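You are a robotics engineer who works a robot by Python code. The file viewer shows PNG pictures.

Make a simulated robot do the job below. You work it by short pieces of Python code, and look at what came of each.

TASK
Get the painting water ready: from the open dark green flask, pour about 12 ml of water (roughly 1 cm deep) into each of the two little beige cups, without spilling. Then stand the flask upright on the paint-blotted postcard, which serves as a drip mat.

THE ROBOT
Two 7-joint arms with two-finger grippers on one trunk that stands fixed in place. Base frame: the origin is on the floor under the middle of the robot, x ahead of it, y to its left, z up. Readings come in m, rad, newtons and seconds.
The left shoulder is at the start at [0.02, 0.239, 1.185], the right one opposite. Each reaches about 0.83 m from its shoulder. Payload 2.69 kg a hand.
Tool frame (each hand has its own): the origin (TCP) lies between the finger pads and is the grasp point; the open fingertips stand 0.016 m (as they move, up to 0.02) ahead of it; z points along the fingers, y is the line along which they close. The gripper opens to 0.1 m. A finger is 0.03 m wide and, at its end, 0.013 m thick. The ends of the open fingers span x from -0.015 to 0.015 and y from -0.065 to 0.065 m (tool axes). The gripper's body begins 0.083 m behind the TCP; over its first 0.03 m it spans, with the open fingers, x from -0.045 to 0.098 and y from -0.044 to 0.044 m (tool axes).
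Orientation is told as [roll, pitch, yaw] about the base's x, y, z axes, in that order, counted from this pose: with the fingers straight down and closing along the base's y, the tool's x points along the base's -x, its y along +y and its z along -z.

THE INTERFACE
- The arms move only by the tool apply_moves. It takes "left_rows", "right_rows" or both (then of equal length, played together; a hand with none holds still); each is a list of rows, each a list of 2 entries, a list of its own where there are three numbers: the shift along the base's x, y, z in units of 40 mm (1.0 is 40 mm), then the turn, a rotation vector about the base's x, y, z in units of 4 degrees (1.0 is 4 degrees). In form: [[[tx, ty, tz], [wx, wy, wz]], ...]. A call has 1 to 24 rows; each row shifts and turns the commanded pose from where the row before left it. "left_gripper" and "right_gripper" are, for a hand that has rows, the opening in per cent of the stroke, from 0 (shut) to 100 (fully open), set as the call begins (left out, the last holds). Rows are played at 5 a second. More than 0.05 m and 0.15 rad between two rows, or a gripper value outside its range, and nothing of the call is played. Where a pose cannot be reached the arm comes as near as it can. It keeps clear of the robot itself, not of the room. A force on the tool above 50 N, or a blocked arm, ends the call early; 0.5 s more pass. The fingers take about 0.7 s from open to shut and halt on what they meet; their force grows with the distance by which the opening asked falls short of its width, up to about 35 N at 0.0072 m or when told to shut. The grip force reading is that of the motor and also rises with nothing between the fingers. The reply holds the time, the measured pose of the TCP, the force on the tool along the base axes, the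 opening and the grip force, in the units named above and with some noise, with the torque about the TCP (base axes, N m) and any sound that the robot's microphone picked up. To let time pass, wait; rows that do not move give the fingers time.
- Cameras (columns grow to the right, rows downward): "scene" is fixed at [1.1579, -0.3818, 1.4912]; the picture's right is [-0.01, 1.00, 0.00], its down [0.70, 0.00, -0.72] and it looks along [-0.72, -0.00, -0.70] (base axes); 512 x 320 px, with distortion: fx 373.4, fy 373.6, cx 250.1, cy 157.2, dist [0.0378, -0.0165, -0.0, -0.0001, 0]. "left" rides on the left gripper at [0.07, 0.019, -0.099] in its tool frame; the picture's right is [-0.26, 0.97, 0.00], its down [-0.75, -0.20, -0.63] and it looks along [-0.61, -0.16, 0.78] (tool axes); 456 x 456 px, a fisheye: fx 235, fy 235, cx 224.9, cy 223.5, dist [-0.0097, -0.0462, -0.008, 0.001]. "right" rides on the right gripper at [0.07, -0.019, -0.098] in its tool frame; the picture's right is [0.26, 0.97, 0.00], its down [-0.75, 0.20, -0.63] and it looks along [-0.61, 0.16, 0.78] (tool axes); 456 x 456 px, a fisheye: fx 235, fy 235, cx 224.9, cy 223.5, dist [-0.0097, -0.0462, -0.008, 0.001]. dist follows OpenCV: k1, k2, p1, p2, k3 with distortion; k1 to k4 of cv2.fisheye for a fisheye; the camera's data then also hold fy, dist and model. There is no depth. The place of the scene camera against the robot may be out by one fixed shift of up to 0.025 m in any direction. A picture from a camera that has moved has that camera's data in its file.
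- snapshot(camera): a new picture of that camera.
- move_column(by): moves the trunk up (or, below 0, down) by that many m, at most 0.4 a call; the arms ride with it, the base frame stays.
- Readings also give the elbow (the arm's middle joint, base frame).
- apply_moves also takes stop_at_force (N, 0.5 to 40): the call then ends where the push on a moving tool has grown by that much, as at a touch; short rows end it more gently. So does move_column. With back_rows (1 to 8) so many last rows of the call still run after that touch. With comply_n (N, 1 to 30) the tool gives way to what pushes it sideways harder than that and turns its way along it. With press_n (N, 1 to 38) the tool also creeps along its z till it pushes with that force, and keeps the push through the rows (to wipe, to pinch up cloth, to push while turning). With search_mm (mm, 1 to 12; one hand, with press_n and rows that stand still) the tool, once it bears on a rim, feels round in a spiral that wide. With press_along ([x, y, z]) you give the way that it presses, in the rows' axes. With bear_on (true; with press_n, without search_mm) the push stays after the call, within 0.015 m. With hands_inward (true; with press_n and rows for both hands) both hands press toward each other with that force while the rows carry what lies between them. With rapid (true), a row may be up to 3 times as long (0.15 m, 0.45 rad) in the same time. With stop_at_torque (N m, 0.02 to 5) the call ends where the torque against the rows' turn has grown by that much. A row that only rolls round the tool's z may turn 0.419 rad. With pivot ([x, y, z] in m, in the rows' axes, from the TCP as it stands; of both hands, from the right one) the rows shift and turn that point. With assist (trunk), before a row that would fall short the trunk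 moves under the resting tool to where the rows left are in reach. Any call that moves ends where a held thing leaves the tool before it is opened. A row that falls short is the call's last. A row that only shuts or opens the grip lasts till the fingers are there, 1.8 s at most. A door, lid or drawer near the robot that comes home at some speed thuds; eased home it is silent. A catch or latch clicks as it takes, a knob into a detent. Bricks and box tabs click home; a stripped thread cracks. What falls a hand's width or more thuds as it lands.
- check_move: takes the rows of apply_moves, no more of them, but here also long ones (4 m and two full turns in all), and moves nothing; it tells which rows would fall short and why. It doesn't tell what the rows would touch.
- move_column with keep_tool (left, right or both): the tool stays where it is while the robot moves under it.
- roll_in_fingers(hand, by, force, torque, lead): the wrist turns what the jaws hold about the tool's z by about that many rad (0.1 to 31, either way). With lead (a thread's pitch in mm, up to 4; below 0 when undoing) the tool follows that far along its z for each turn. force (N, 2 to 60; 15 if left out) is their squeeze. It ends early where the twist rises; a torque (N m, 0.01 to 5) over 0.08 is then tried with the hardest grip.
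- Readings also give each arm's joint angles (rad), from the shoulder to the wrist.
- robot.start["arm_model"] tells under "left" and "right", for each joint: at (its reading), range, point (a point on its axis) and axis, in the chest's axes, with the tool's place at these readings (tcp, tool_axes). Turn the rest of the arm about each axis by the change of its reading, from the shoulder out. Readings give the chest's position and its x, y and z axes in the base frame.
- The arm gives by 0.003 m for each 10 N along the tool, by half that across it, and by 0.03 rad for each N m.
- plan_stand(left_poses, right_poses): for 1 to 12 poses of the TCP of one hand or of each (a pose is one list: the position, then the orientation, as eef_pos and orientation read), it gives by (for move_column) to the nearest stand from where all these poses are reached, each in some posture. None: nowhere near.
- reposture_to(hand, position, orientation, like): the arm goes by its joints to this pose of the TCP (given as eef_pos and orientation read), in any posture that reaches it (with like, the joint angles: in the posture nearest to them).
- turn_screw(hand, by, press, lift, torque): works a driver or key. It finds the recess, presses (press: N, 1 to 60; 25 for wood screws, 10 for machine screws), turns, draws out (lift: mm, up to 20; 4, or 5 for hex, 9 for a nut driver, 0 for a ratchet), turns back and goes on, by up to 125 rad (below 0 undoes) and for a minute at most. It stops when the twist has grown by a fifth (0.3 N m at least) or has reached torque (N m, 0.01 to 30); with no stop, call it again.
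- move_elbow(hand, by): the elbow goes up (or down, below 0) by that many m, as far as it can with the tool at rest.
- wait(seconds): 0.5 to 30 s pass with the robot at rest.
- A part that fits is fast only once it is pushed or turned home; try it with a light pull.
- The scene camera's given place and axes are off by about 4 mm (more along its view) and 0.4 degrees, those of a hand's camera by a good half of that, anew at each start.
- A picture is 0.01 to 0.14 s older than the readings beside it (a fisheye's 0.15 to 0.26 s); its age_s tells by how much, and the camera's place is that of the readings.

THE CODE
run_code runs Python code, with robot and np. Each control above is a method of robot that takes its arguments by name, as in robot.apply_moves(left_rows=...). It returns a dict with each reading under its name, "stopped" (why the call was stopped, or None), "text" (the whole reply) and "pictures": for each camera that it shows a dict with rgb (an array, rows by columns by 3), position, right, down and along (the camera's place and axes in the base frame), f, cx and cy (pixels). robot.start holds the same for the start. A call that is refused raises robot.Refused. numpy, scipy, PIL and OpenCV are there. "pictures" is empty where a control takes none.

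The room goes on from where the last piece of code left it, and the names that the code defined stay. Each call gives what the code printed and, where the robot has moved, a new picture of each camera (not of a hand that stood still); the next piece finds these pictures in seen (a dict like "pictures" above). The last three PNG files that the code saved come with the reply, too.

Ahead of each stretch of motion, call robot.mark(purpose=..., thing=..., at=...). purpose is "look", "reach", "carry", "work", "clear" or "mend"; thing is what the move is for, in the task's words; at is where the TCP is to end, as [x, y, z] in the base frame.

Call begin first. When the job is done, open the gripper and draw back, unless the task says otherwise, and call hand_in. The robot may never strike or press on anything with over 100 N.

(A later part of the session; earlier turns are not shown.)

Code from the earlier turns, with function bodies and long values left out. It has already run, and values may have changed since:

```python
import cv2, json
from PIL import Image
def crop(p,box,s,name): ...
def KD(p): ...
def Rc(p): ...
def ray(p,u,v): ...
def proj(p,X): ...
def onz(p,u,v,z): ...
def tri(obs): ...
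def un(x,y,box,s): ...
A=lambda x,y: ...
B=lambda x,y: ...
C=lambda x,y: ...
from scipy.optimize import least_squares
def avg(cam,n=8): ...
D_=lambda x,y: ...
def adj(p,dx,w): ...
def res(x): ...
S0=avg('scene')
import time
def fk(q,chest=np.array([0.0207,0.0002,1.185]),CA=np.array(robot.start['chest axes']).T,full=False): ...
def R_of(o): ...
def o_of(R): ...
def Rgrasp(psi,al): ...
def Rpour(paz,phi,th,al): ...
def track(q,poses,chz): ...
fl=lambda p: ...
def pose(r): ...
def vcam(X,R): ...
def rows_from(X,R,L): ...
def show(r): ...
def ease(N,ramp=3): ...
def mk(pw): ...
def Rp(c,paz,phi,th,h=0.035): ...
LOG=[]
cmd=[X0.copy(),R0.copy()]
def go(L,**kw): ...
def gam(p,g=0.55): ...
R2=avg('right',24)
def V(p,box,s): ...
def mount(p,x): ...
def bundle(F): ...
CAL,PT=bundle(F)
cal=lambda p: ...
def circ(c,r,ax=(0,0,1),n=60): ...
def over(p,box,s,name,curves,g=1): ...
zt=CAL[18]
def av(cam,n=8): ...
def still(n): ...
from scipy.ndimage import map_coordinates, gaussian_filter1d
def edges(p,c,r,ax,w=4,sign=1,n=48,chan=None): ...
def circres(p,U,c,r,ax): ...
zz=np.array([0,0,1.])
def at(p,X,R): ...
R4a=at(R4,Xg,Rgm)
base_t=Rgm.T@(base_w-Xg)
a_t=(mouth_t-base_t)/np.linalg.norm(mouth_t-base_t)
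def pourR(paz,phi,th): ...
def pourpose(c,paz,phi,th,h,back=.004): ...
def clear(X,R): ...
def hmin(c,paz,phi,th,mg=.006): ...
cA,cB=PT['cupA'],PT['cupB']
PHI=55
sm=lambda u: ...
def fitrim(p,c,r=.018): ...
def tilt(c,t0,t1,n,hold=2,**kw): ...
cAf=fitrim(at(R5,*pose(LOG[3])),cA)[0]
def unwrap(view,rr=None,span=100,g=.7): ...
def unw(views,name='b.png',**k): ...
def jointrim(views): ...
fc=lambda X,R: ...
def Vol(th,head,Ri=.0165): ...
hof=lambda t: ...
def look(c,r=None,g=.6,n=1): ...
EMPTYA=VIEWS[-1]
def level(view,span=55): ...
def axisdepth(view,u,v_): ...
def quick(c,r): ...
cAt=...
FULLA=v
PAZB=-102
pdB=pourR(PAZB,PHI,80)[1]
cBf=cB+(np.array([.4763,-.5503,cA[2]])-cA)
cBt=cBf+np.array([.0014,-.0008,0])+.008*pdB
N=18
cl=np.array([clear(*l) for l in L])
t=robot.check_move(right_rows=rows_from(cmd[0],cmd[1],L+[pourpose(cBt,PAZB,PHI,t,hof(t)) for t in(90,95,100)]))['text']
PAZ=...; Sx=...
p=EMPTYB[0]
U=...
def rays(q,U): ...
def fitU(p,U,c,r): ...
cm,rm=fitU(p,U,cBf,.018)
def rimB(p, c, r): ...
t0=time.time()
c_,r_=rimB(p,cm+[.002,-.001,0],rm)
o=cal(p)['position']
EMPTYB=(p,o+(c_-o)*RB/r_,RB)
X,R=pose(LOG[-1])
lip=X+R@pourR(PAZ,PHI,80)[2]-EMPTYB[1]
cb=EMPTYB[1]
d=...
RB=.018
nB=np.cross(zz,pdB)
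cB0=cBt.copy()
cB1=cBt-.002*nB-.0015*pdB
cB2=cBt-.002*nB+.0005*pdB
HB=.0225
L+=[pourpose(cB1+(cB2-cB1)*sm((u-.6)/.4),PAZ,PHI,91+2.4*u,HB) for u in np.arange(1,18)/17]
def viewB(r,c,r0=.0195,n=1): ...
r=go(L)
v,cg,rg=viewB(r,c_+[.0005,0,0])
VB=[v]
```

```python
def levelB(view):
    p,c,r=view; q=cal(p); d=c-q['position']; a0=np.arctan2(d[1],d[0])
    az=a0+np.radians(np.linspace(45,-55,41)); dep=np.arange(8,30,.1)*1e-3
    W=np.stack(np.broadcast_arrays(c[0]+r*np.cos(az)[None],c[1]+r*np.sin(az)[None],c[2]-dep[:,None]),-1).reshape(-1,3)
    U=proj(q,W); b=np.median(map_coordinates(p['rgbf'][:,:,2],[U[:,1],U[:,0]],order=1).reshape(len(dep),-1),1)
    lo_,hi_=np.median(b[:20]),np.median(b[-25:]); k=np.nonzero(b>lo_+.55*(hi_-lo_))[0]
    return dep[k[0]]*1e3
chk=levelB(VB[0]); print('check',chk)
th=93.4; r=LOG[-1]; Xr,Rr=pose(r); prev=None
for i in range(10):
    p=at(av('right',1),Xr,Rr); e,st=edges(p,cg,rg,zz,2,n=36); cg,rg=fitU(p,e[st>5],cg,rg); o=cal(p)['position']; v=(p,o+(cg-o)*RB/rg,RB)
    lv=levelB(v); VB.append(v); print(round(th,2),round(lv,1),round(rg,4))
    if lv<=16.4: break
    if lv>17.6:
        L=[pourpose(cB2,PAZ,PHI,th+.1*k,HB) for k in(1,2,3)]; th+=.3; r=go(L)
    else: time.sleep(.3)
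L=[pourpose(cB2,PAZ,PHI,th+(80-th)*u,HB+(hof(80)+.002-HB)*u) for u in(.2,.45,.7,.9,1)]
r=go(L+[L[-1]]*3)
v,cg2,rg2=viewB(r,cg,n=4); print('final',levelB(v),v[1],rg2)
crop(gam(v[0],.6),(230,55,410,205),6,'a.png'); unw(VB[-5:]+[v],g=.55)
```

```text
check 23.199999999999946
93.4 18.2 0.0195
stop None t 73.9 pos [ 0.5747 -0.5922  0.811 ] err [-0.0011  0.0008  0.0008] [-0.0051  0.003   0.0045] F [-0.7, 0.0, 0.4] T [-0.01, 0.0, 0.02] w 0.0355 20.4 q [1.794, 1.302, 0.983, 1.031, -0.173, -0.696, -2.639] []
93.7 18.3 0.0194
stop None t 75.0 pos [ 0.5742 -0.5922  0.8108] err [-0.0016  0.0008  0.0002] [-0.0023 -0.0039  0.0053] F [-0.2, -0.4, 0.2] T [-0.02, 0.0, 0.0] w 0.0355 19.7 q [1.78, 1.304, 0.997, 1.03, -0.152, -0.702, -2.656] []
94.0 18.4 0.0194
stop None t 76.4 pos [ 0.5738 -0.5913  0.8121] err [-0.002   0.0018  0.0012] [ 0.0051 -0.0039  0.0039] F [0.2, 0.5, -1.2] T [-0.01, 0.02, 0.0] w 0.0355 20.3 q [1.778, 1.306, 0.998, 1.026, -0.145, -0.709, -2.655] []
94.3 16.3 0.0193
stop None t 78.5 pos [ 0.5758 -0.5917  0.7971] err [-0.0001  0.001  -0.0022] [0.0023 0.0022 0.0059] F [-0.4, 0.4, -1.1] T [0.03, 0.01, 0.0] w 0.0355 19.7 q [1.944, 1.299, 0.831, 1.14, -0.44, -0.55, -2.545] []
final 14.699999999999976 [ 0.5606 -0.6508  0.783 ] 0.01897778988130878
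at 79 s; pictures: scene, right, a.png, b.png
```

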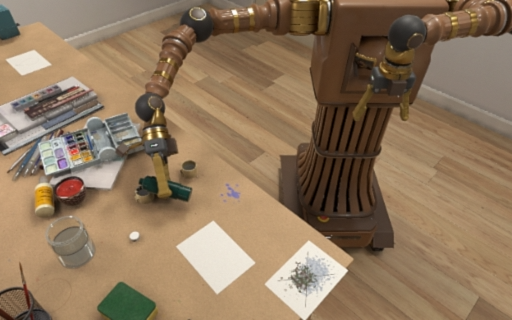

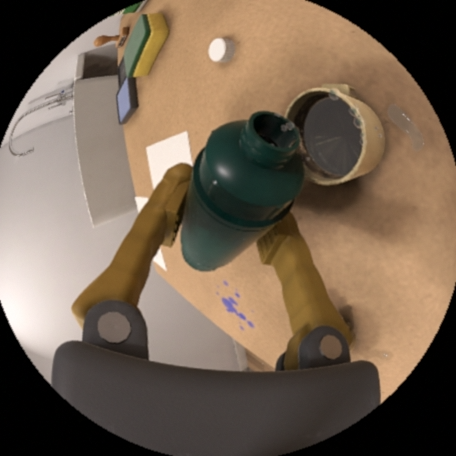

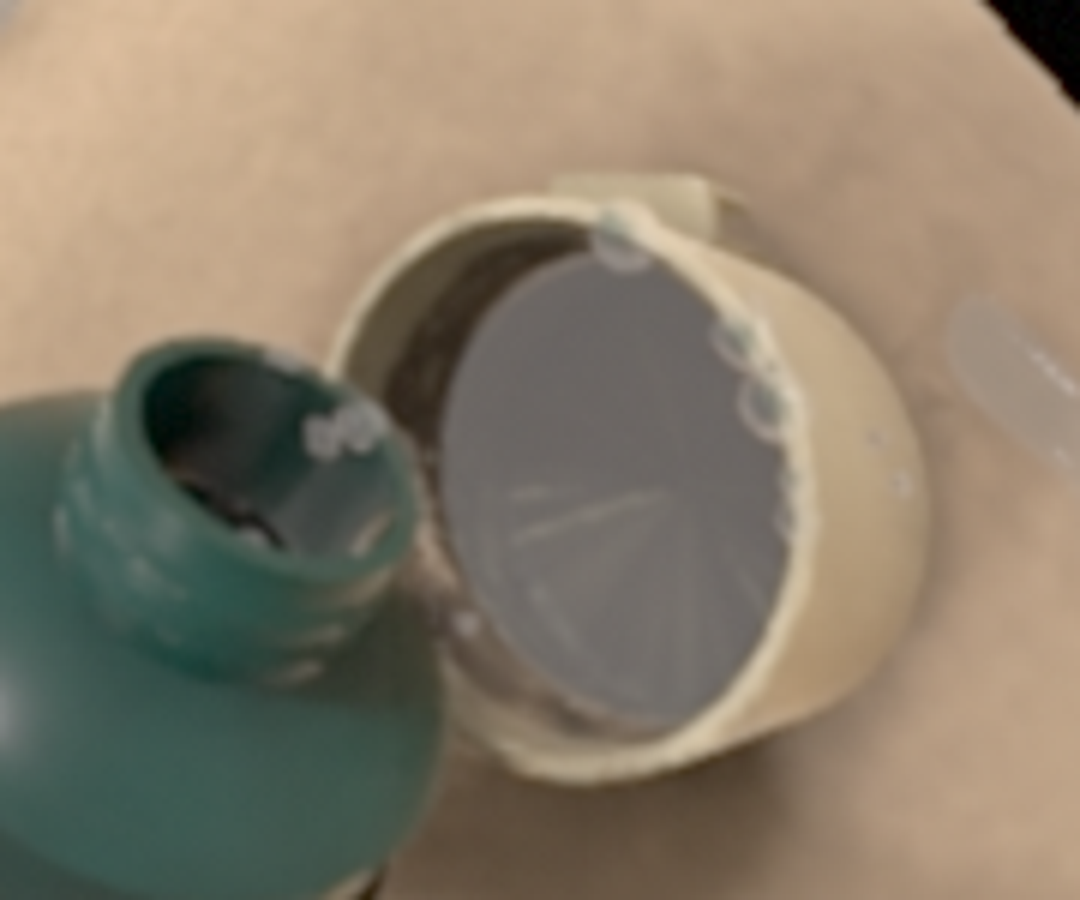

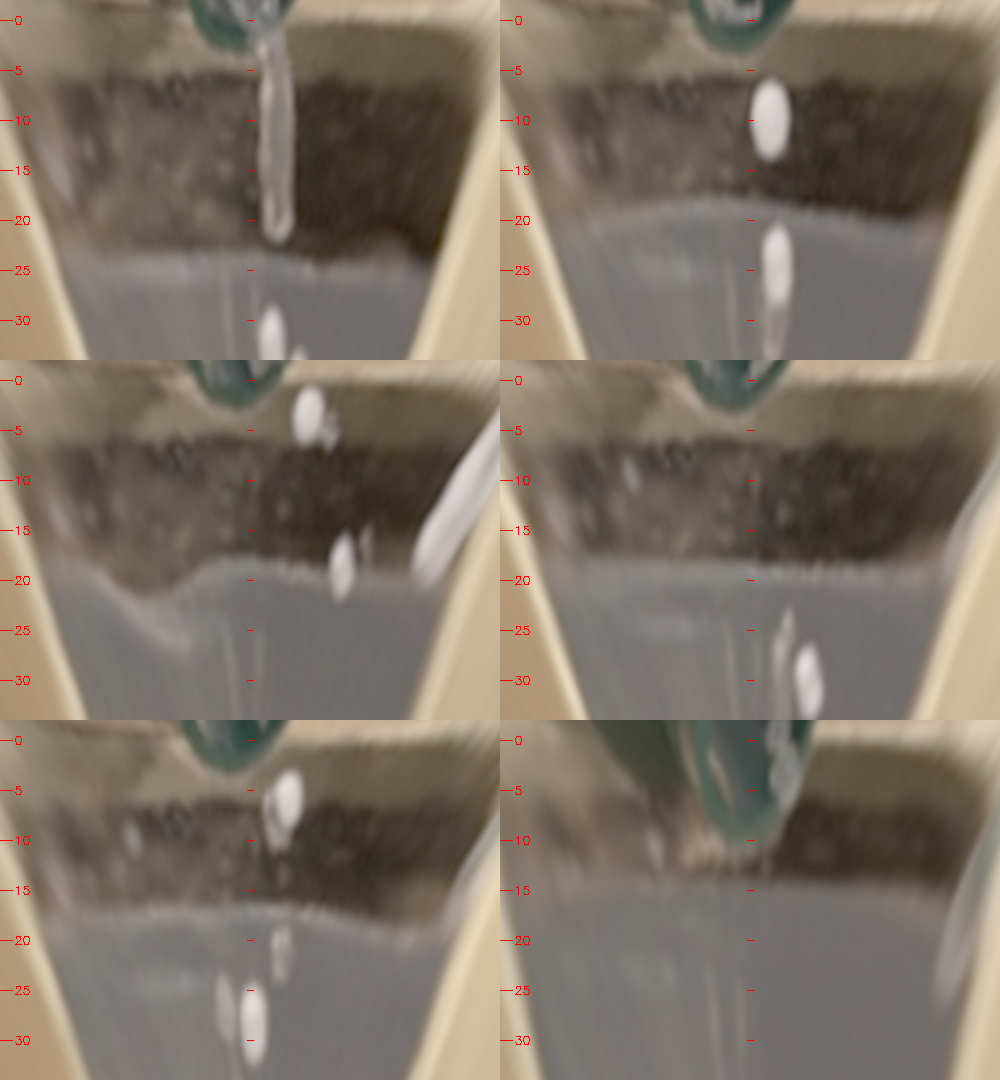

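```python
v,cg2,rg2=viewB(LOG[-1],cg2,rg2,n=12); print(levelB(v),v[1]); FULLB=v
def top(p,cx,cy,half,z,res=.00016,g=1):
    xs=np.arange(-half,half,res); Xg_,Yg_=np.meshgrid(cx-xs,cy-xs,indexing='ij'); W=np.c_[Xg_.ravel(),Yg_.ravel(),np.full(Xg_.size,z)]
    U=proj(cal(p),W); im=np.stack([map_coordinates(p['rgbf'][:,:,k],[U[:,1],U[:,0]],order=3).reshape(Xg_.shape) for k in range(3)],-1)
    im=np.ascontiguousarray(np.clip((im-40)*1.5,0,255).astype(np.uint8)); cv2.line(im,(10,10),(10+int(.01/res),10),(255,0,0),3); return im
Image.fromarray(top(v[0],.54,-.65,.08,.754)).save('a.png')
crop(v[0],(256,0,456,400),3,'b.png')
Image.fromarray(np.vstack([np.hstack([Image.fromarray(s_[0]['rgb']).crop((245,50,445,200)).resize((600,450),Image.BICUBIC) for s_ in VB[k:k+2]]) for k in(1,3)])).save('c.png')
```

```text
14.899999999999975 [ 0.5606 -0.6507  0.7829]
at 79 s; pictures: a.png, b.png, c.png
```

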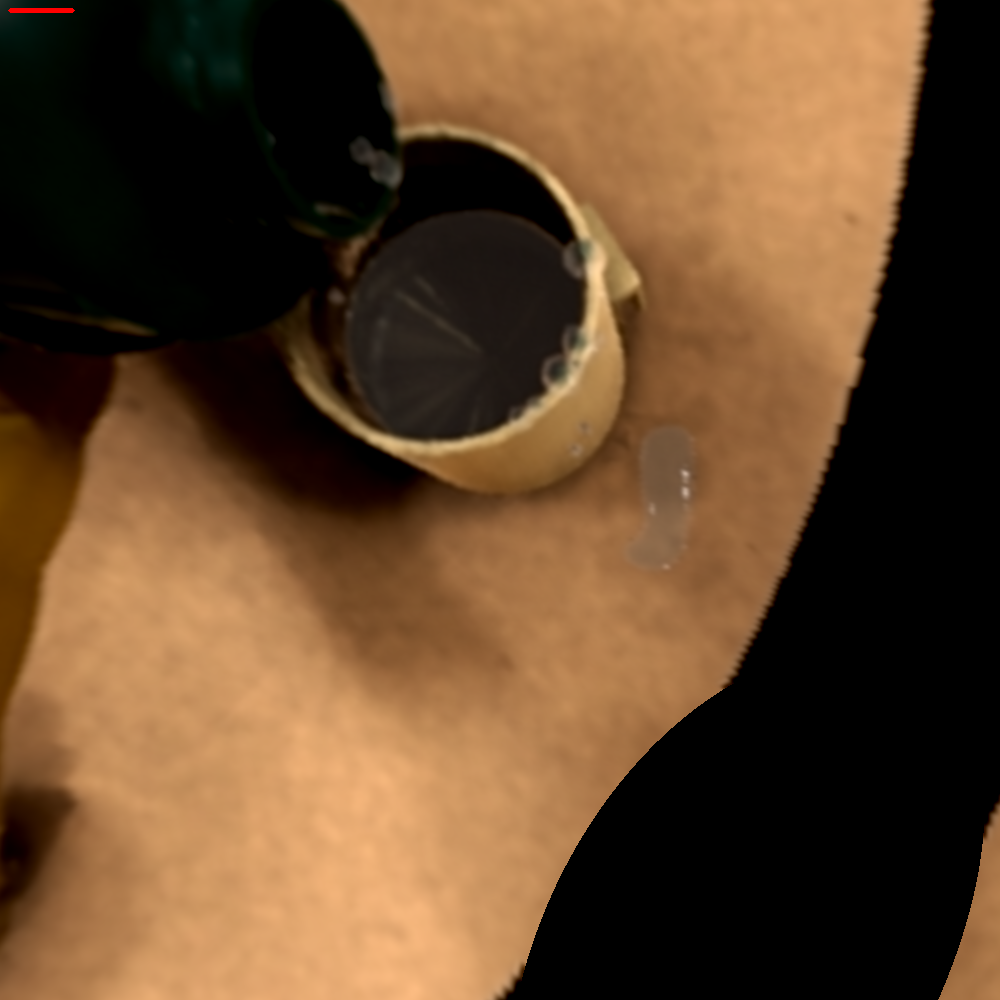

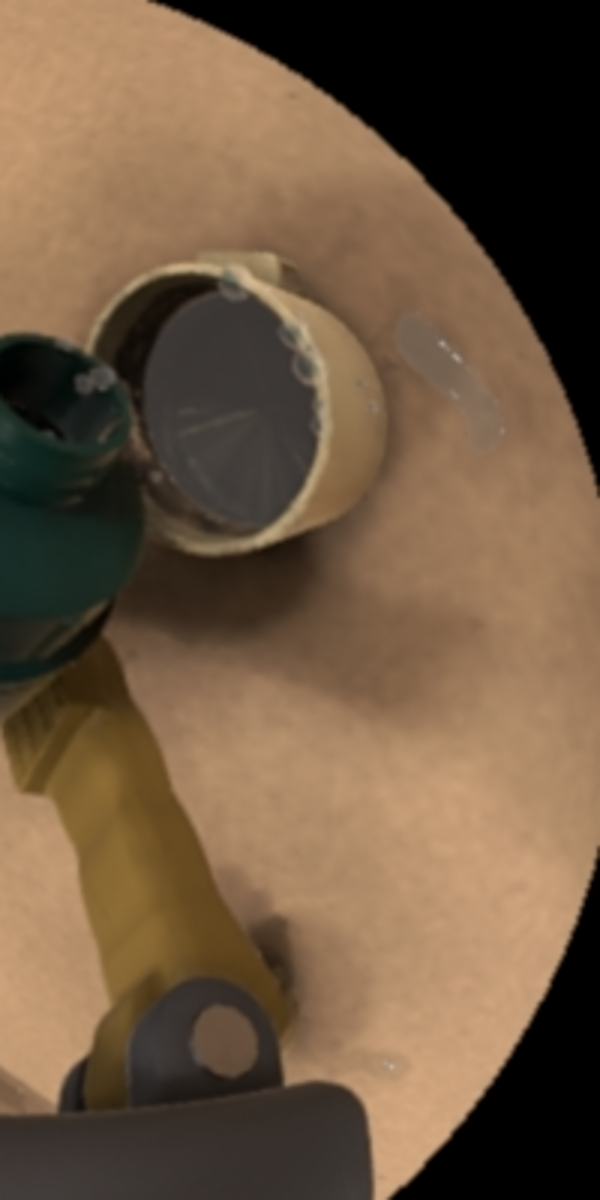

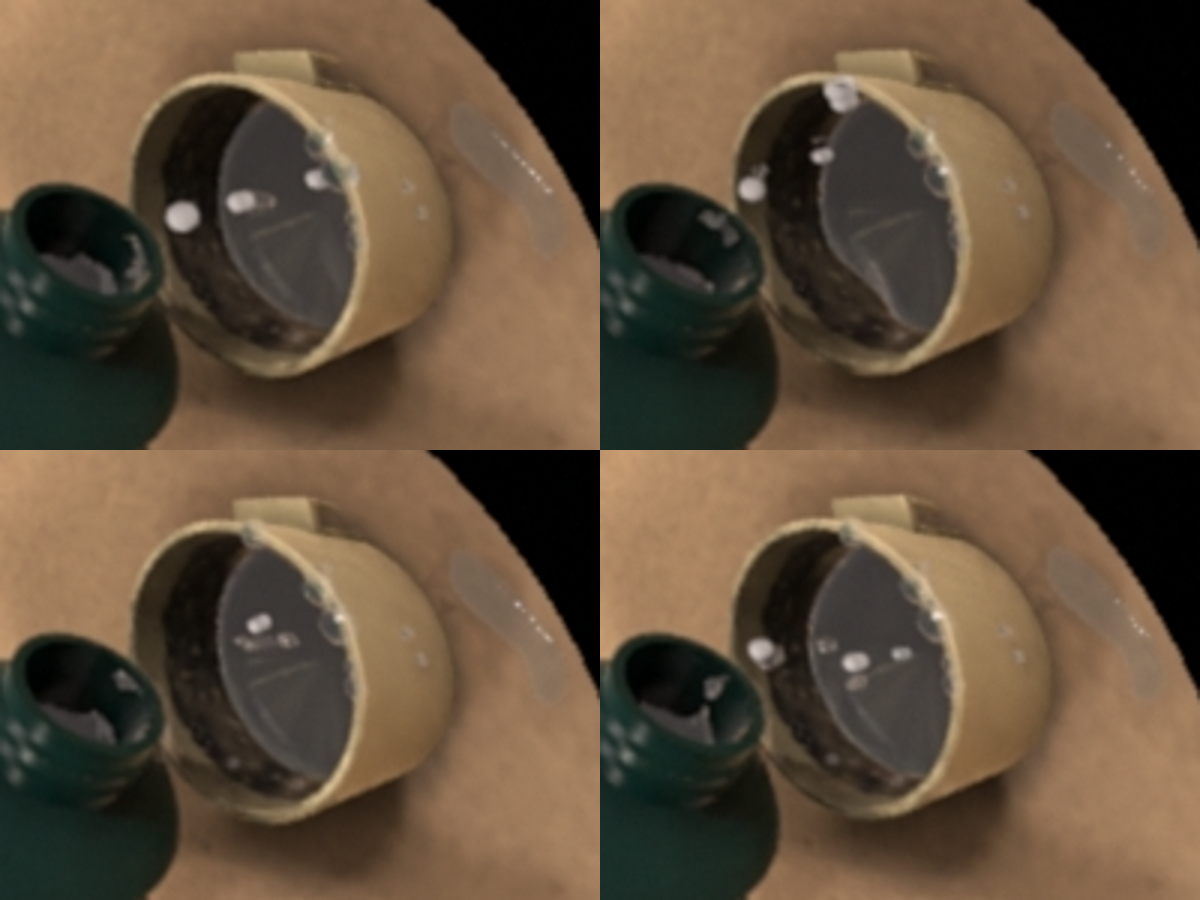

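```python
pcc=np.mean([PT['pc%d'%i] for i in(1,2,3,4)],0); tgt=np.array([pcc[0]-.004,pcc[1]-.004,zt])
PSI2=-5; Rf=pourR(PSI2-PHI,PHI,0)[0]; Xf=tgt-Rf@base_t; print(pcc,Xf)
Xs=cmd[0].copy(); N=22; L=[]
for k in range(1,N+1):
    u=k/N; R=pourR(PAZ+(PSI2-PHI-PAZ)*sm((u-.05)/.8),PHI,80*(1-sm(u/.75)))[0]
    x=Xs+(Xf-Xs)*sm((u-.17)/.75); x[2]=Xs[2]+(.868-Xs[2])*sm(u/.36)+(Xf[2]+.012-.868)*sm((u-.6)/.4)
    L.append((x,R))
cl=np.array([clear(*l) for l in L]); print(cl.T)
rows=rows_from(cmd[0],cmd[1],L+[(Xf-zz*.004,Rf),(Xf-.11*Rf[:,2],Rf)]); print(max(np.linalg.norm(a[1]) for a in rows)*np.radians(4))
t=robot.check_move(right_rows=rows)['text'];print(t)
if cl.min()>.009 and 'every' in t:
    robot.mark(purpose='carry',thing='dark green flask, onto the paint-blotted postcard',at=fl(Xf))
    r=go(L); X,R=pose(r); Rx=at(av('right',6),X,R); Sx=av('scene',6); Lx=av('left',6)
    pcs=[PT['pc%d'%i] for i in(1,2,4,3)]; edge=np.vstack([np.linspace(pcs[i],pcs[(i+1)%4],20) for i in range(4)])
    over(Rx,(70,70,370,370),3,'a.png',[edge]+fc(X,R),.8); over(Lx,(140,270,230,370),9,'b.png',[edge]+fc(X,R),.8); over(Sx,(255,215,360,320),8,'c.png',[edge]+fc(X,R),.8)
    print(X+R@base_t,R@a_t)
```

```text
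[ 0.7753 -0.2701  0.7492] [ 0.7742 -0.2748  0.8109]
[[0.0172 0.025  0.0361 0.0481 0.0561 0.0621 0.0649 0.0632 0.0599 0.0575 0.0561 0.0555 0.0556 0.0551 0.0518 0.0463 0.0391 0.0315 0.0242 0.0179 0.0136
  0.012 ]
 [0.0413 0.0482 0.0585 0.0671 0.0753 0.085  0.0956 0.1022 0.106  0.116  0.1319 0.1525 0.1761 0.1976 0.217  0.2335 0.2486 0.2611 0.2702 0.2738 0.2728
  0.2723]
 [0.0128 0.0218 0.0252 0.0328 0.0466 0.0632 0.0812 0.1003 0.1213 0.1452 0.1728 0.2029 0.2279 0.2504 0.2722 0.2925 0.3106 0.324  0.3339 0.338  0.3374
  0.337 ]]
0.14049173356956873
every row is in reach
stop None t 84.0 pos [ 0.7722 -0.2741  0.8221] err [-0.002   0.0007 -0.0008] [-0.0001  0.0074 -0.0054] F [-0.6, -0.4, -0.8] T [-0.02, 0.0, -0.01] w 0.0355 20.4 q [1.937, 0.291, 0.469, 1.096, -2.377, -0.356, -1.225] []
[ 0.7689 -0.2734  0.7615] [0.0074 0.0001 1.    ]
at 84 s; pictures: scene, right, a.png, b.png, c.png
```

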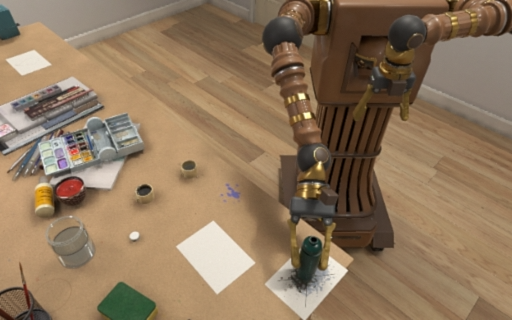

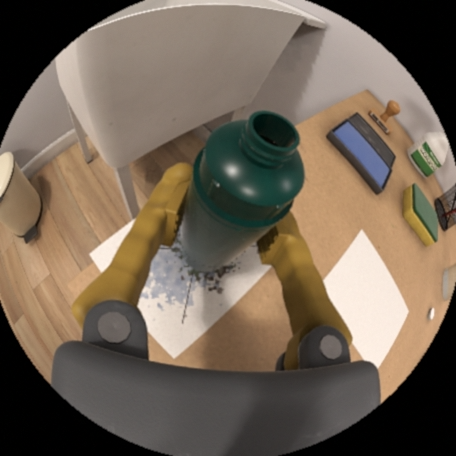

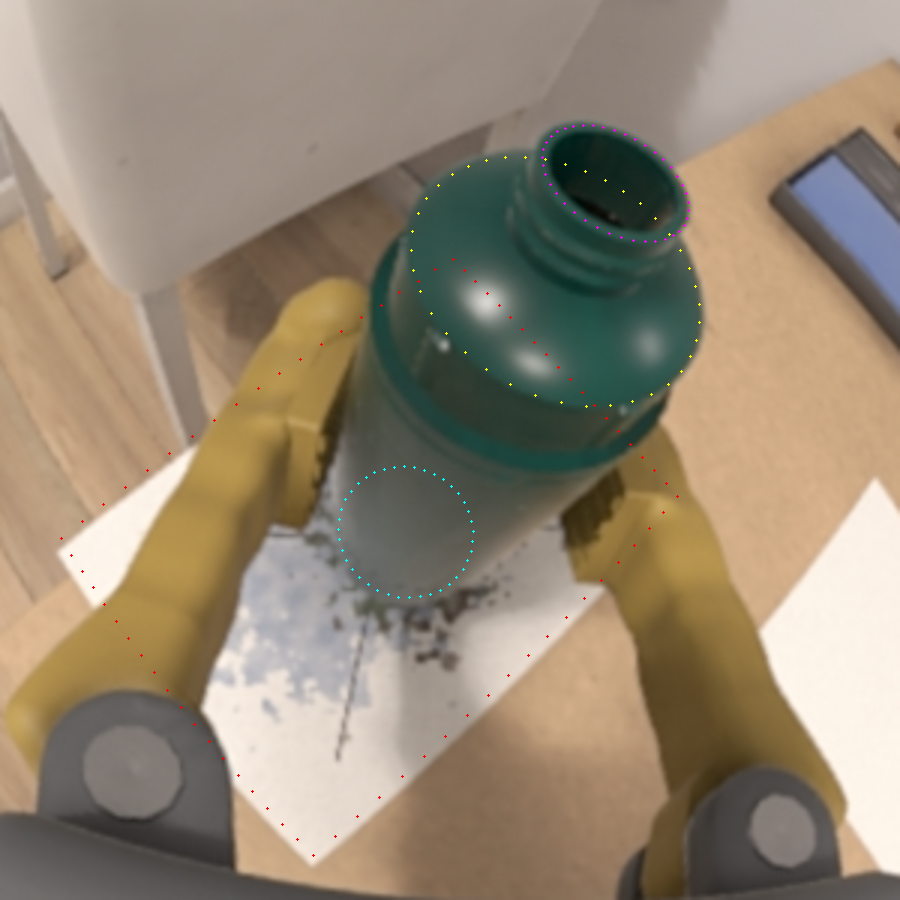

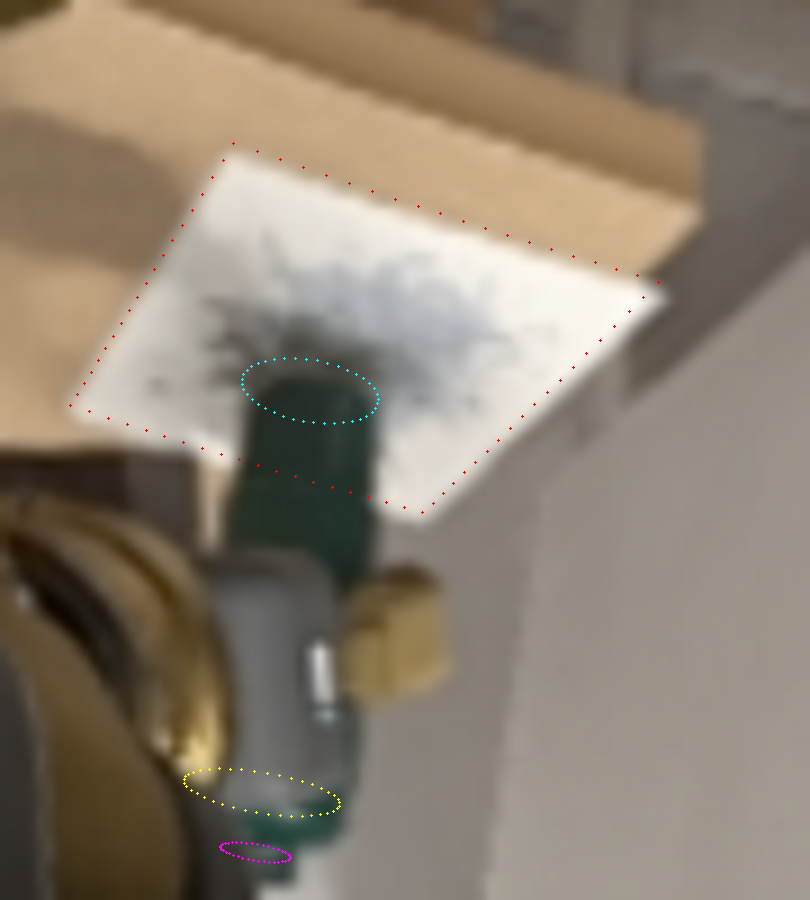

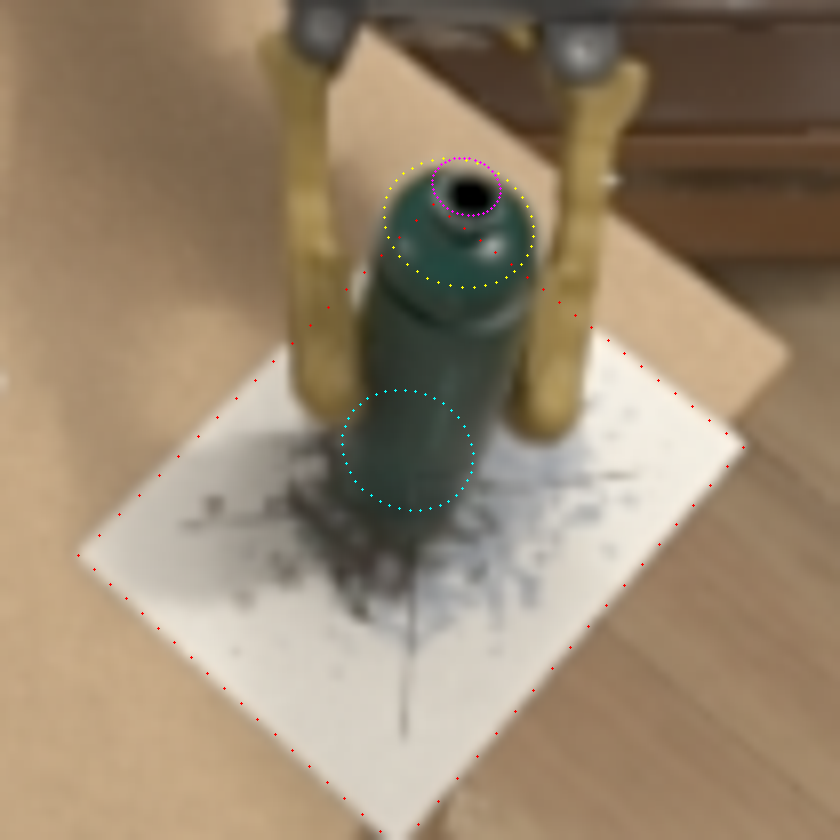

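```python
Xs=cmd[0].copy()
L=[(Xs-zz*d,Rf) for d in(.003,.006,.008,.0095,.011,.012,.013,.014,.015,.016,.017,.018)]
r=go(L,stop_at_force=2.5); X,R=pose(r); print(X+R@base_t,R@a_t)
print([l for l in r['text'].split('\n') if not l.startswith(('left','right','chest','trunk','clock'))])
Lx=av('left',6); crop(Lx,(140,270,230,370),9,'b.png')
```

```text
stop stopped in row 10 (right hand): the force on the tool changed by as much as was asked; the commanded pose now lies on the row's line, as far along as the tool got t 86.5 pos [ 0.7729 -0.2734  0.8113] err [-0.0013  0.0014  0.0064] [-0.0011  0.0075 -0.0052] F [-0.3, -0.1, -0.3] T [-0.02, 0.01, -0.01] w 0.0355 19.4 q [1.908, 0.291, 0.482, 1.077, -2.41, -0.361, -1.204] []
[ 0.7696 -0.2728  0.7507] [0.0075 0.0011 1.    ]
["stopped in row 10 (right hand): the force on the tool changed by as much as was asked; the commanded pose now lies on the row's line, as far along as the tool got"]
at 87 s; pictures: scene, right, b.png
```

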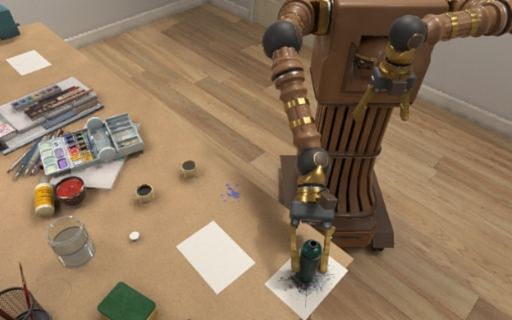

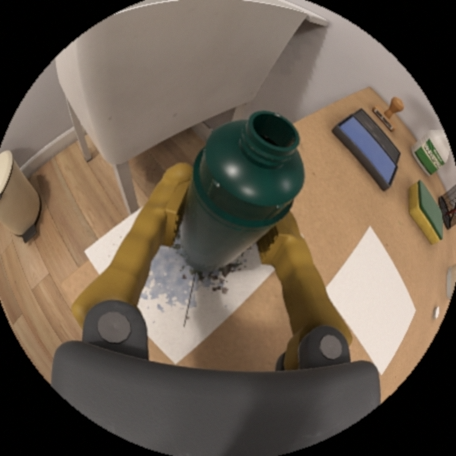

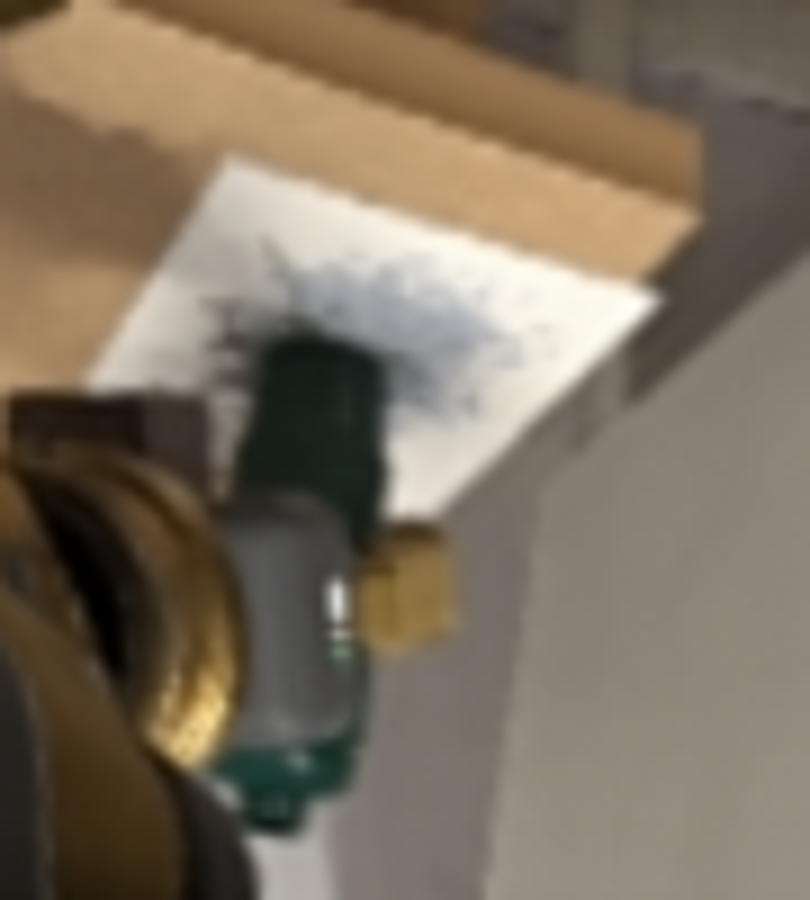

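```python
Xs,Rs=cmd[0].copy(),cmd[1].copy(); Xe=Xs-.13*Rs[:,2]+np.array([0,-.015,.02])
L=[(Xs-.13*Rs[:,2]*u+np.array([0,-.015,.02])*sm((u-.4)/.6),Rs) for u in ease(9)]
t=robot.check_move(right_rows=rows_from(Xs,Rs,L))['text']; print(t)
robot.mark(purpose='clear',thing='dark green flask',at=fl(Xe))
r=go(still(3),right_gripper=75)
if r['right_gripper_width']>.065 and 'every' in t:
    r=go(L)
Sx=av('scene',12); Rx=av('right',8); Lx=av('left',8)
crop(Sx,(0,100,400,320),4,'a.png'); crop(Rx,(0,0,456,456),2,'b.png')
Image.fromarray(np.vstack([Image.fromarray(i).crop((115,150,225,215)).resize((990,585),Image.BICUBIC) for i in(S0['rgb'],Sx['rgb'])])).save('c.png')
```

```text
every row is in reach
stop None t 88.3 pos [ 0.7741 -0.2732  0.8117] err [0.0012 0.0002 0.0004] [0.0023 0.0048 0.0065] F [0.8, 0.4, 0.5] T [0.0, -0.02, 0.01] w 0.075 0.1 q [1.908, 0.29, 0.475, 1.072, -2.396, -0.346, -1.215] []
stop None t 90.5 pos [ 0.6594 -0.278   0.8911] err [ 0.0001 -0.0007 -0.0025] [ 0.0029 -0.0062  0.0082] F [-0.8, -0.6, -0.2] T [0.0, 0.01, 0.01] w 0.075 0.0 q [2.314, 0.536, 0.476, 1.751, -2.536, -0.628, -1.141] []
at 91 s; pictures: scene, right, a.png, b.png, c.png
```

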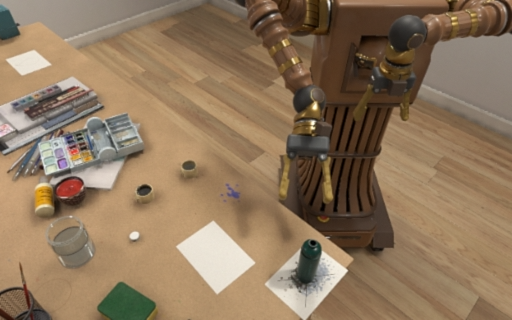

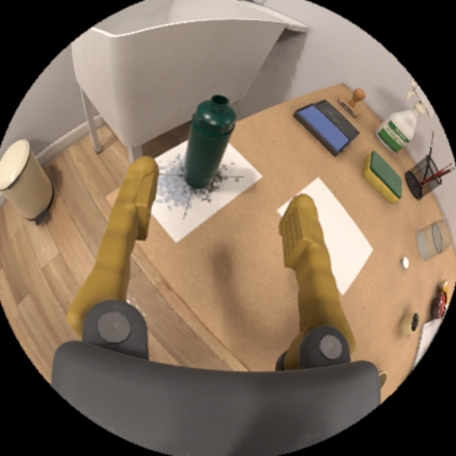

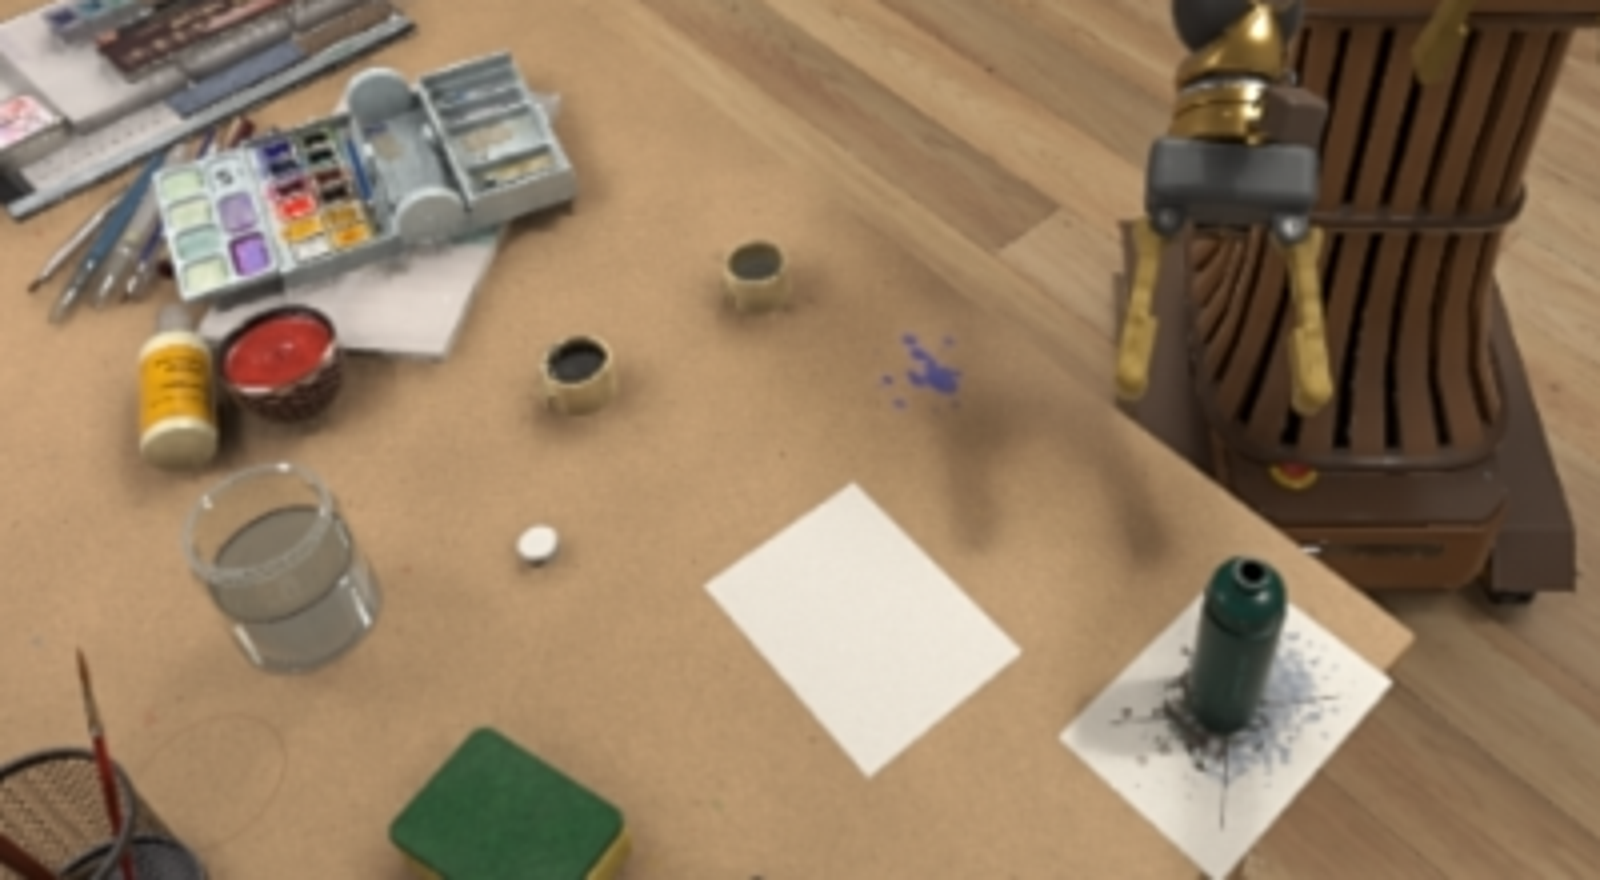

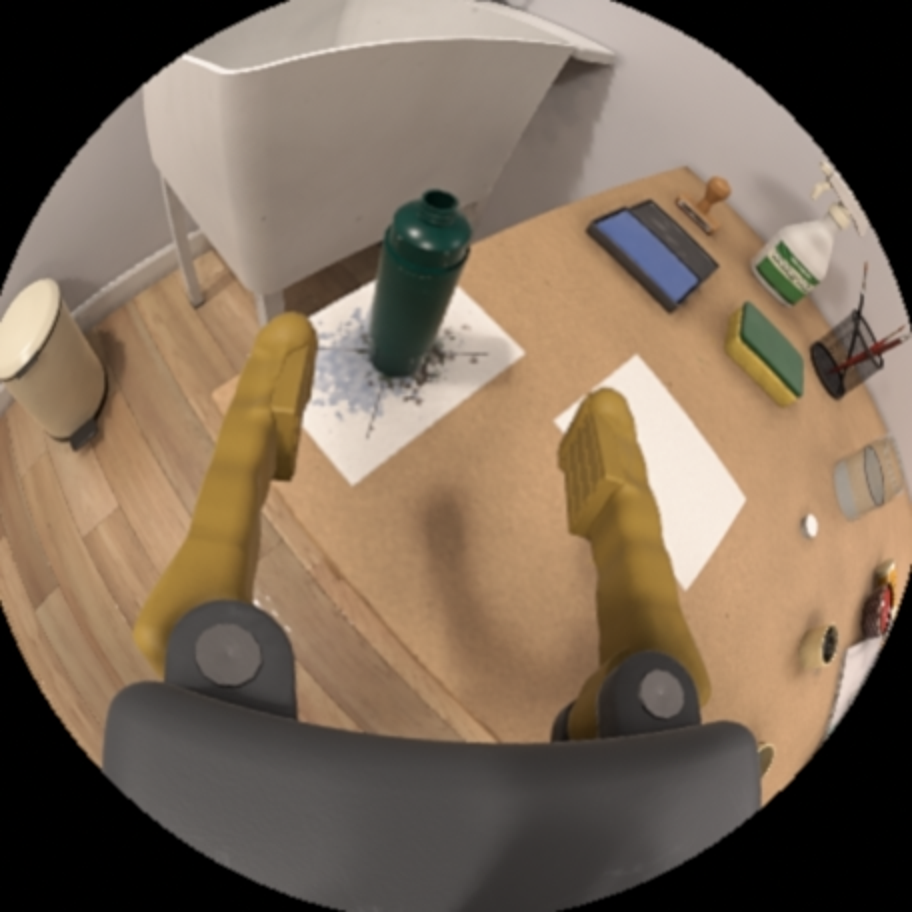

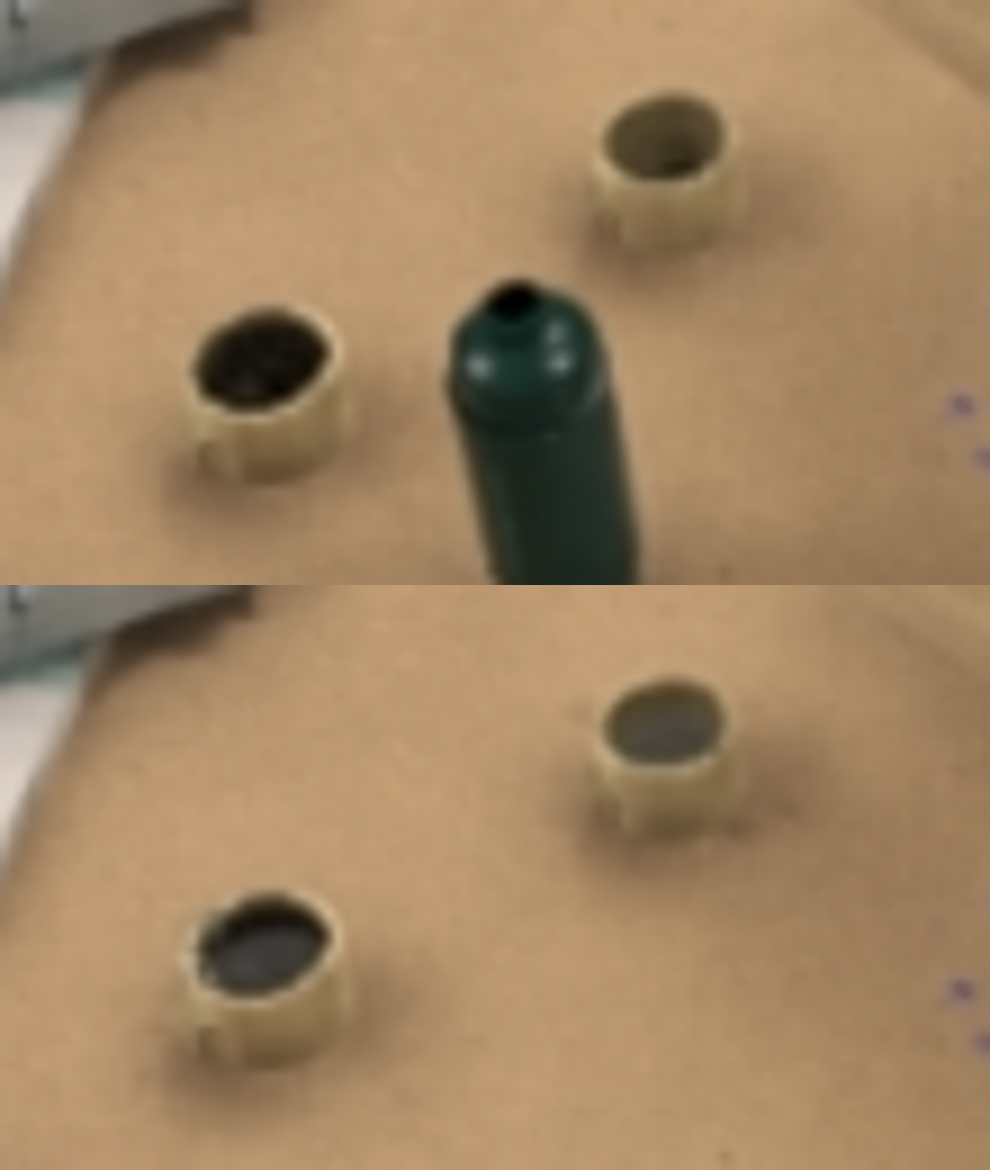

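Request:
hand_in()

```text
Handed in.
```

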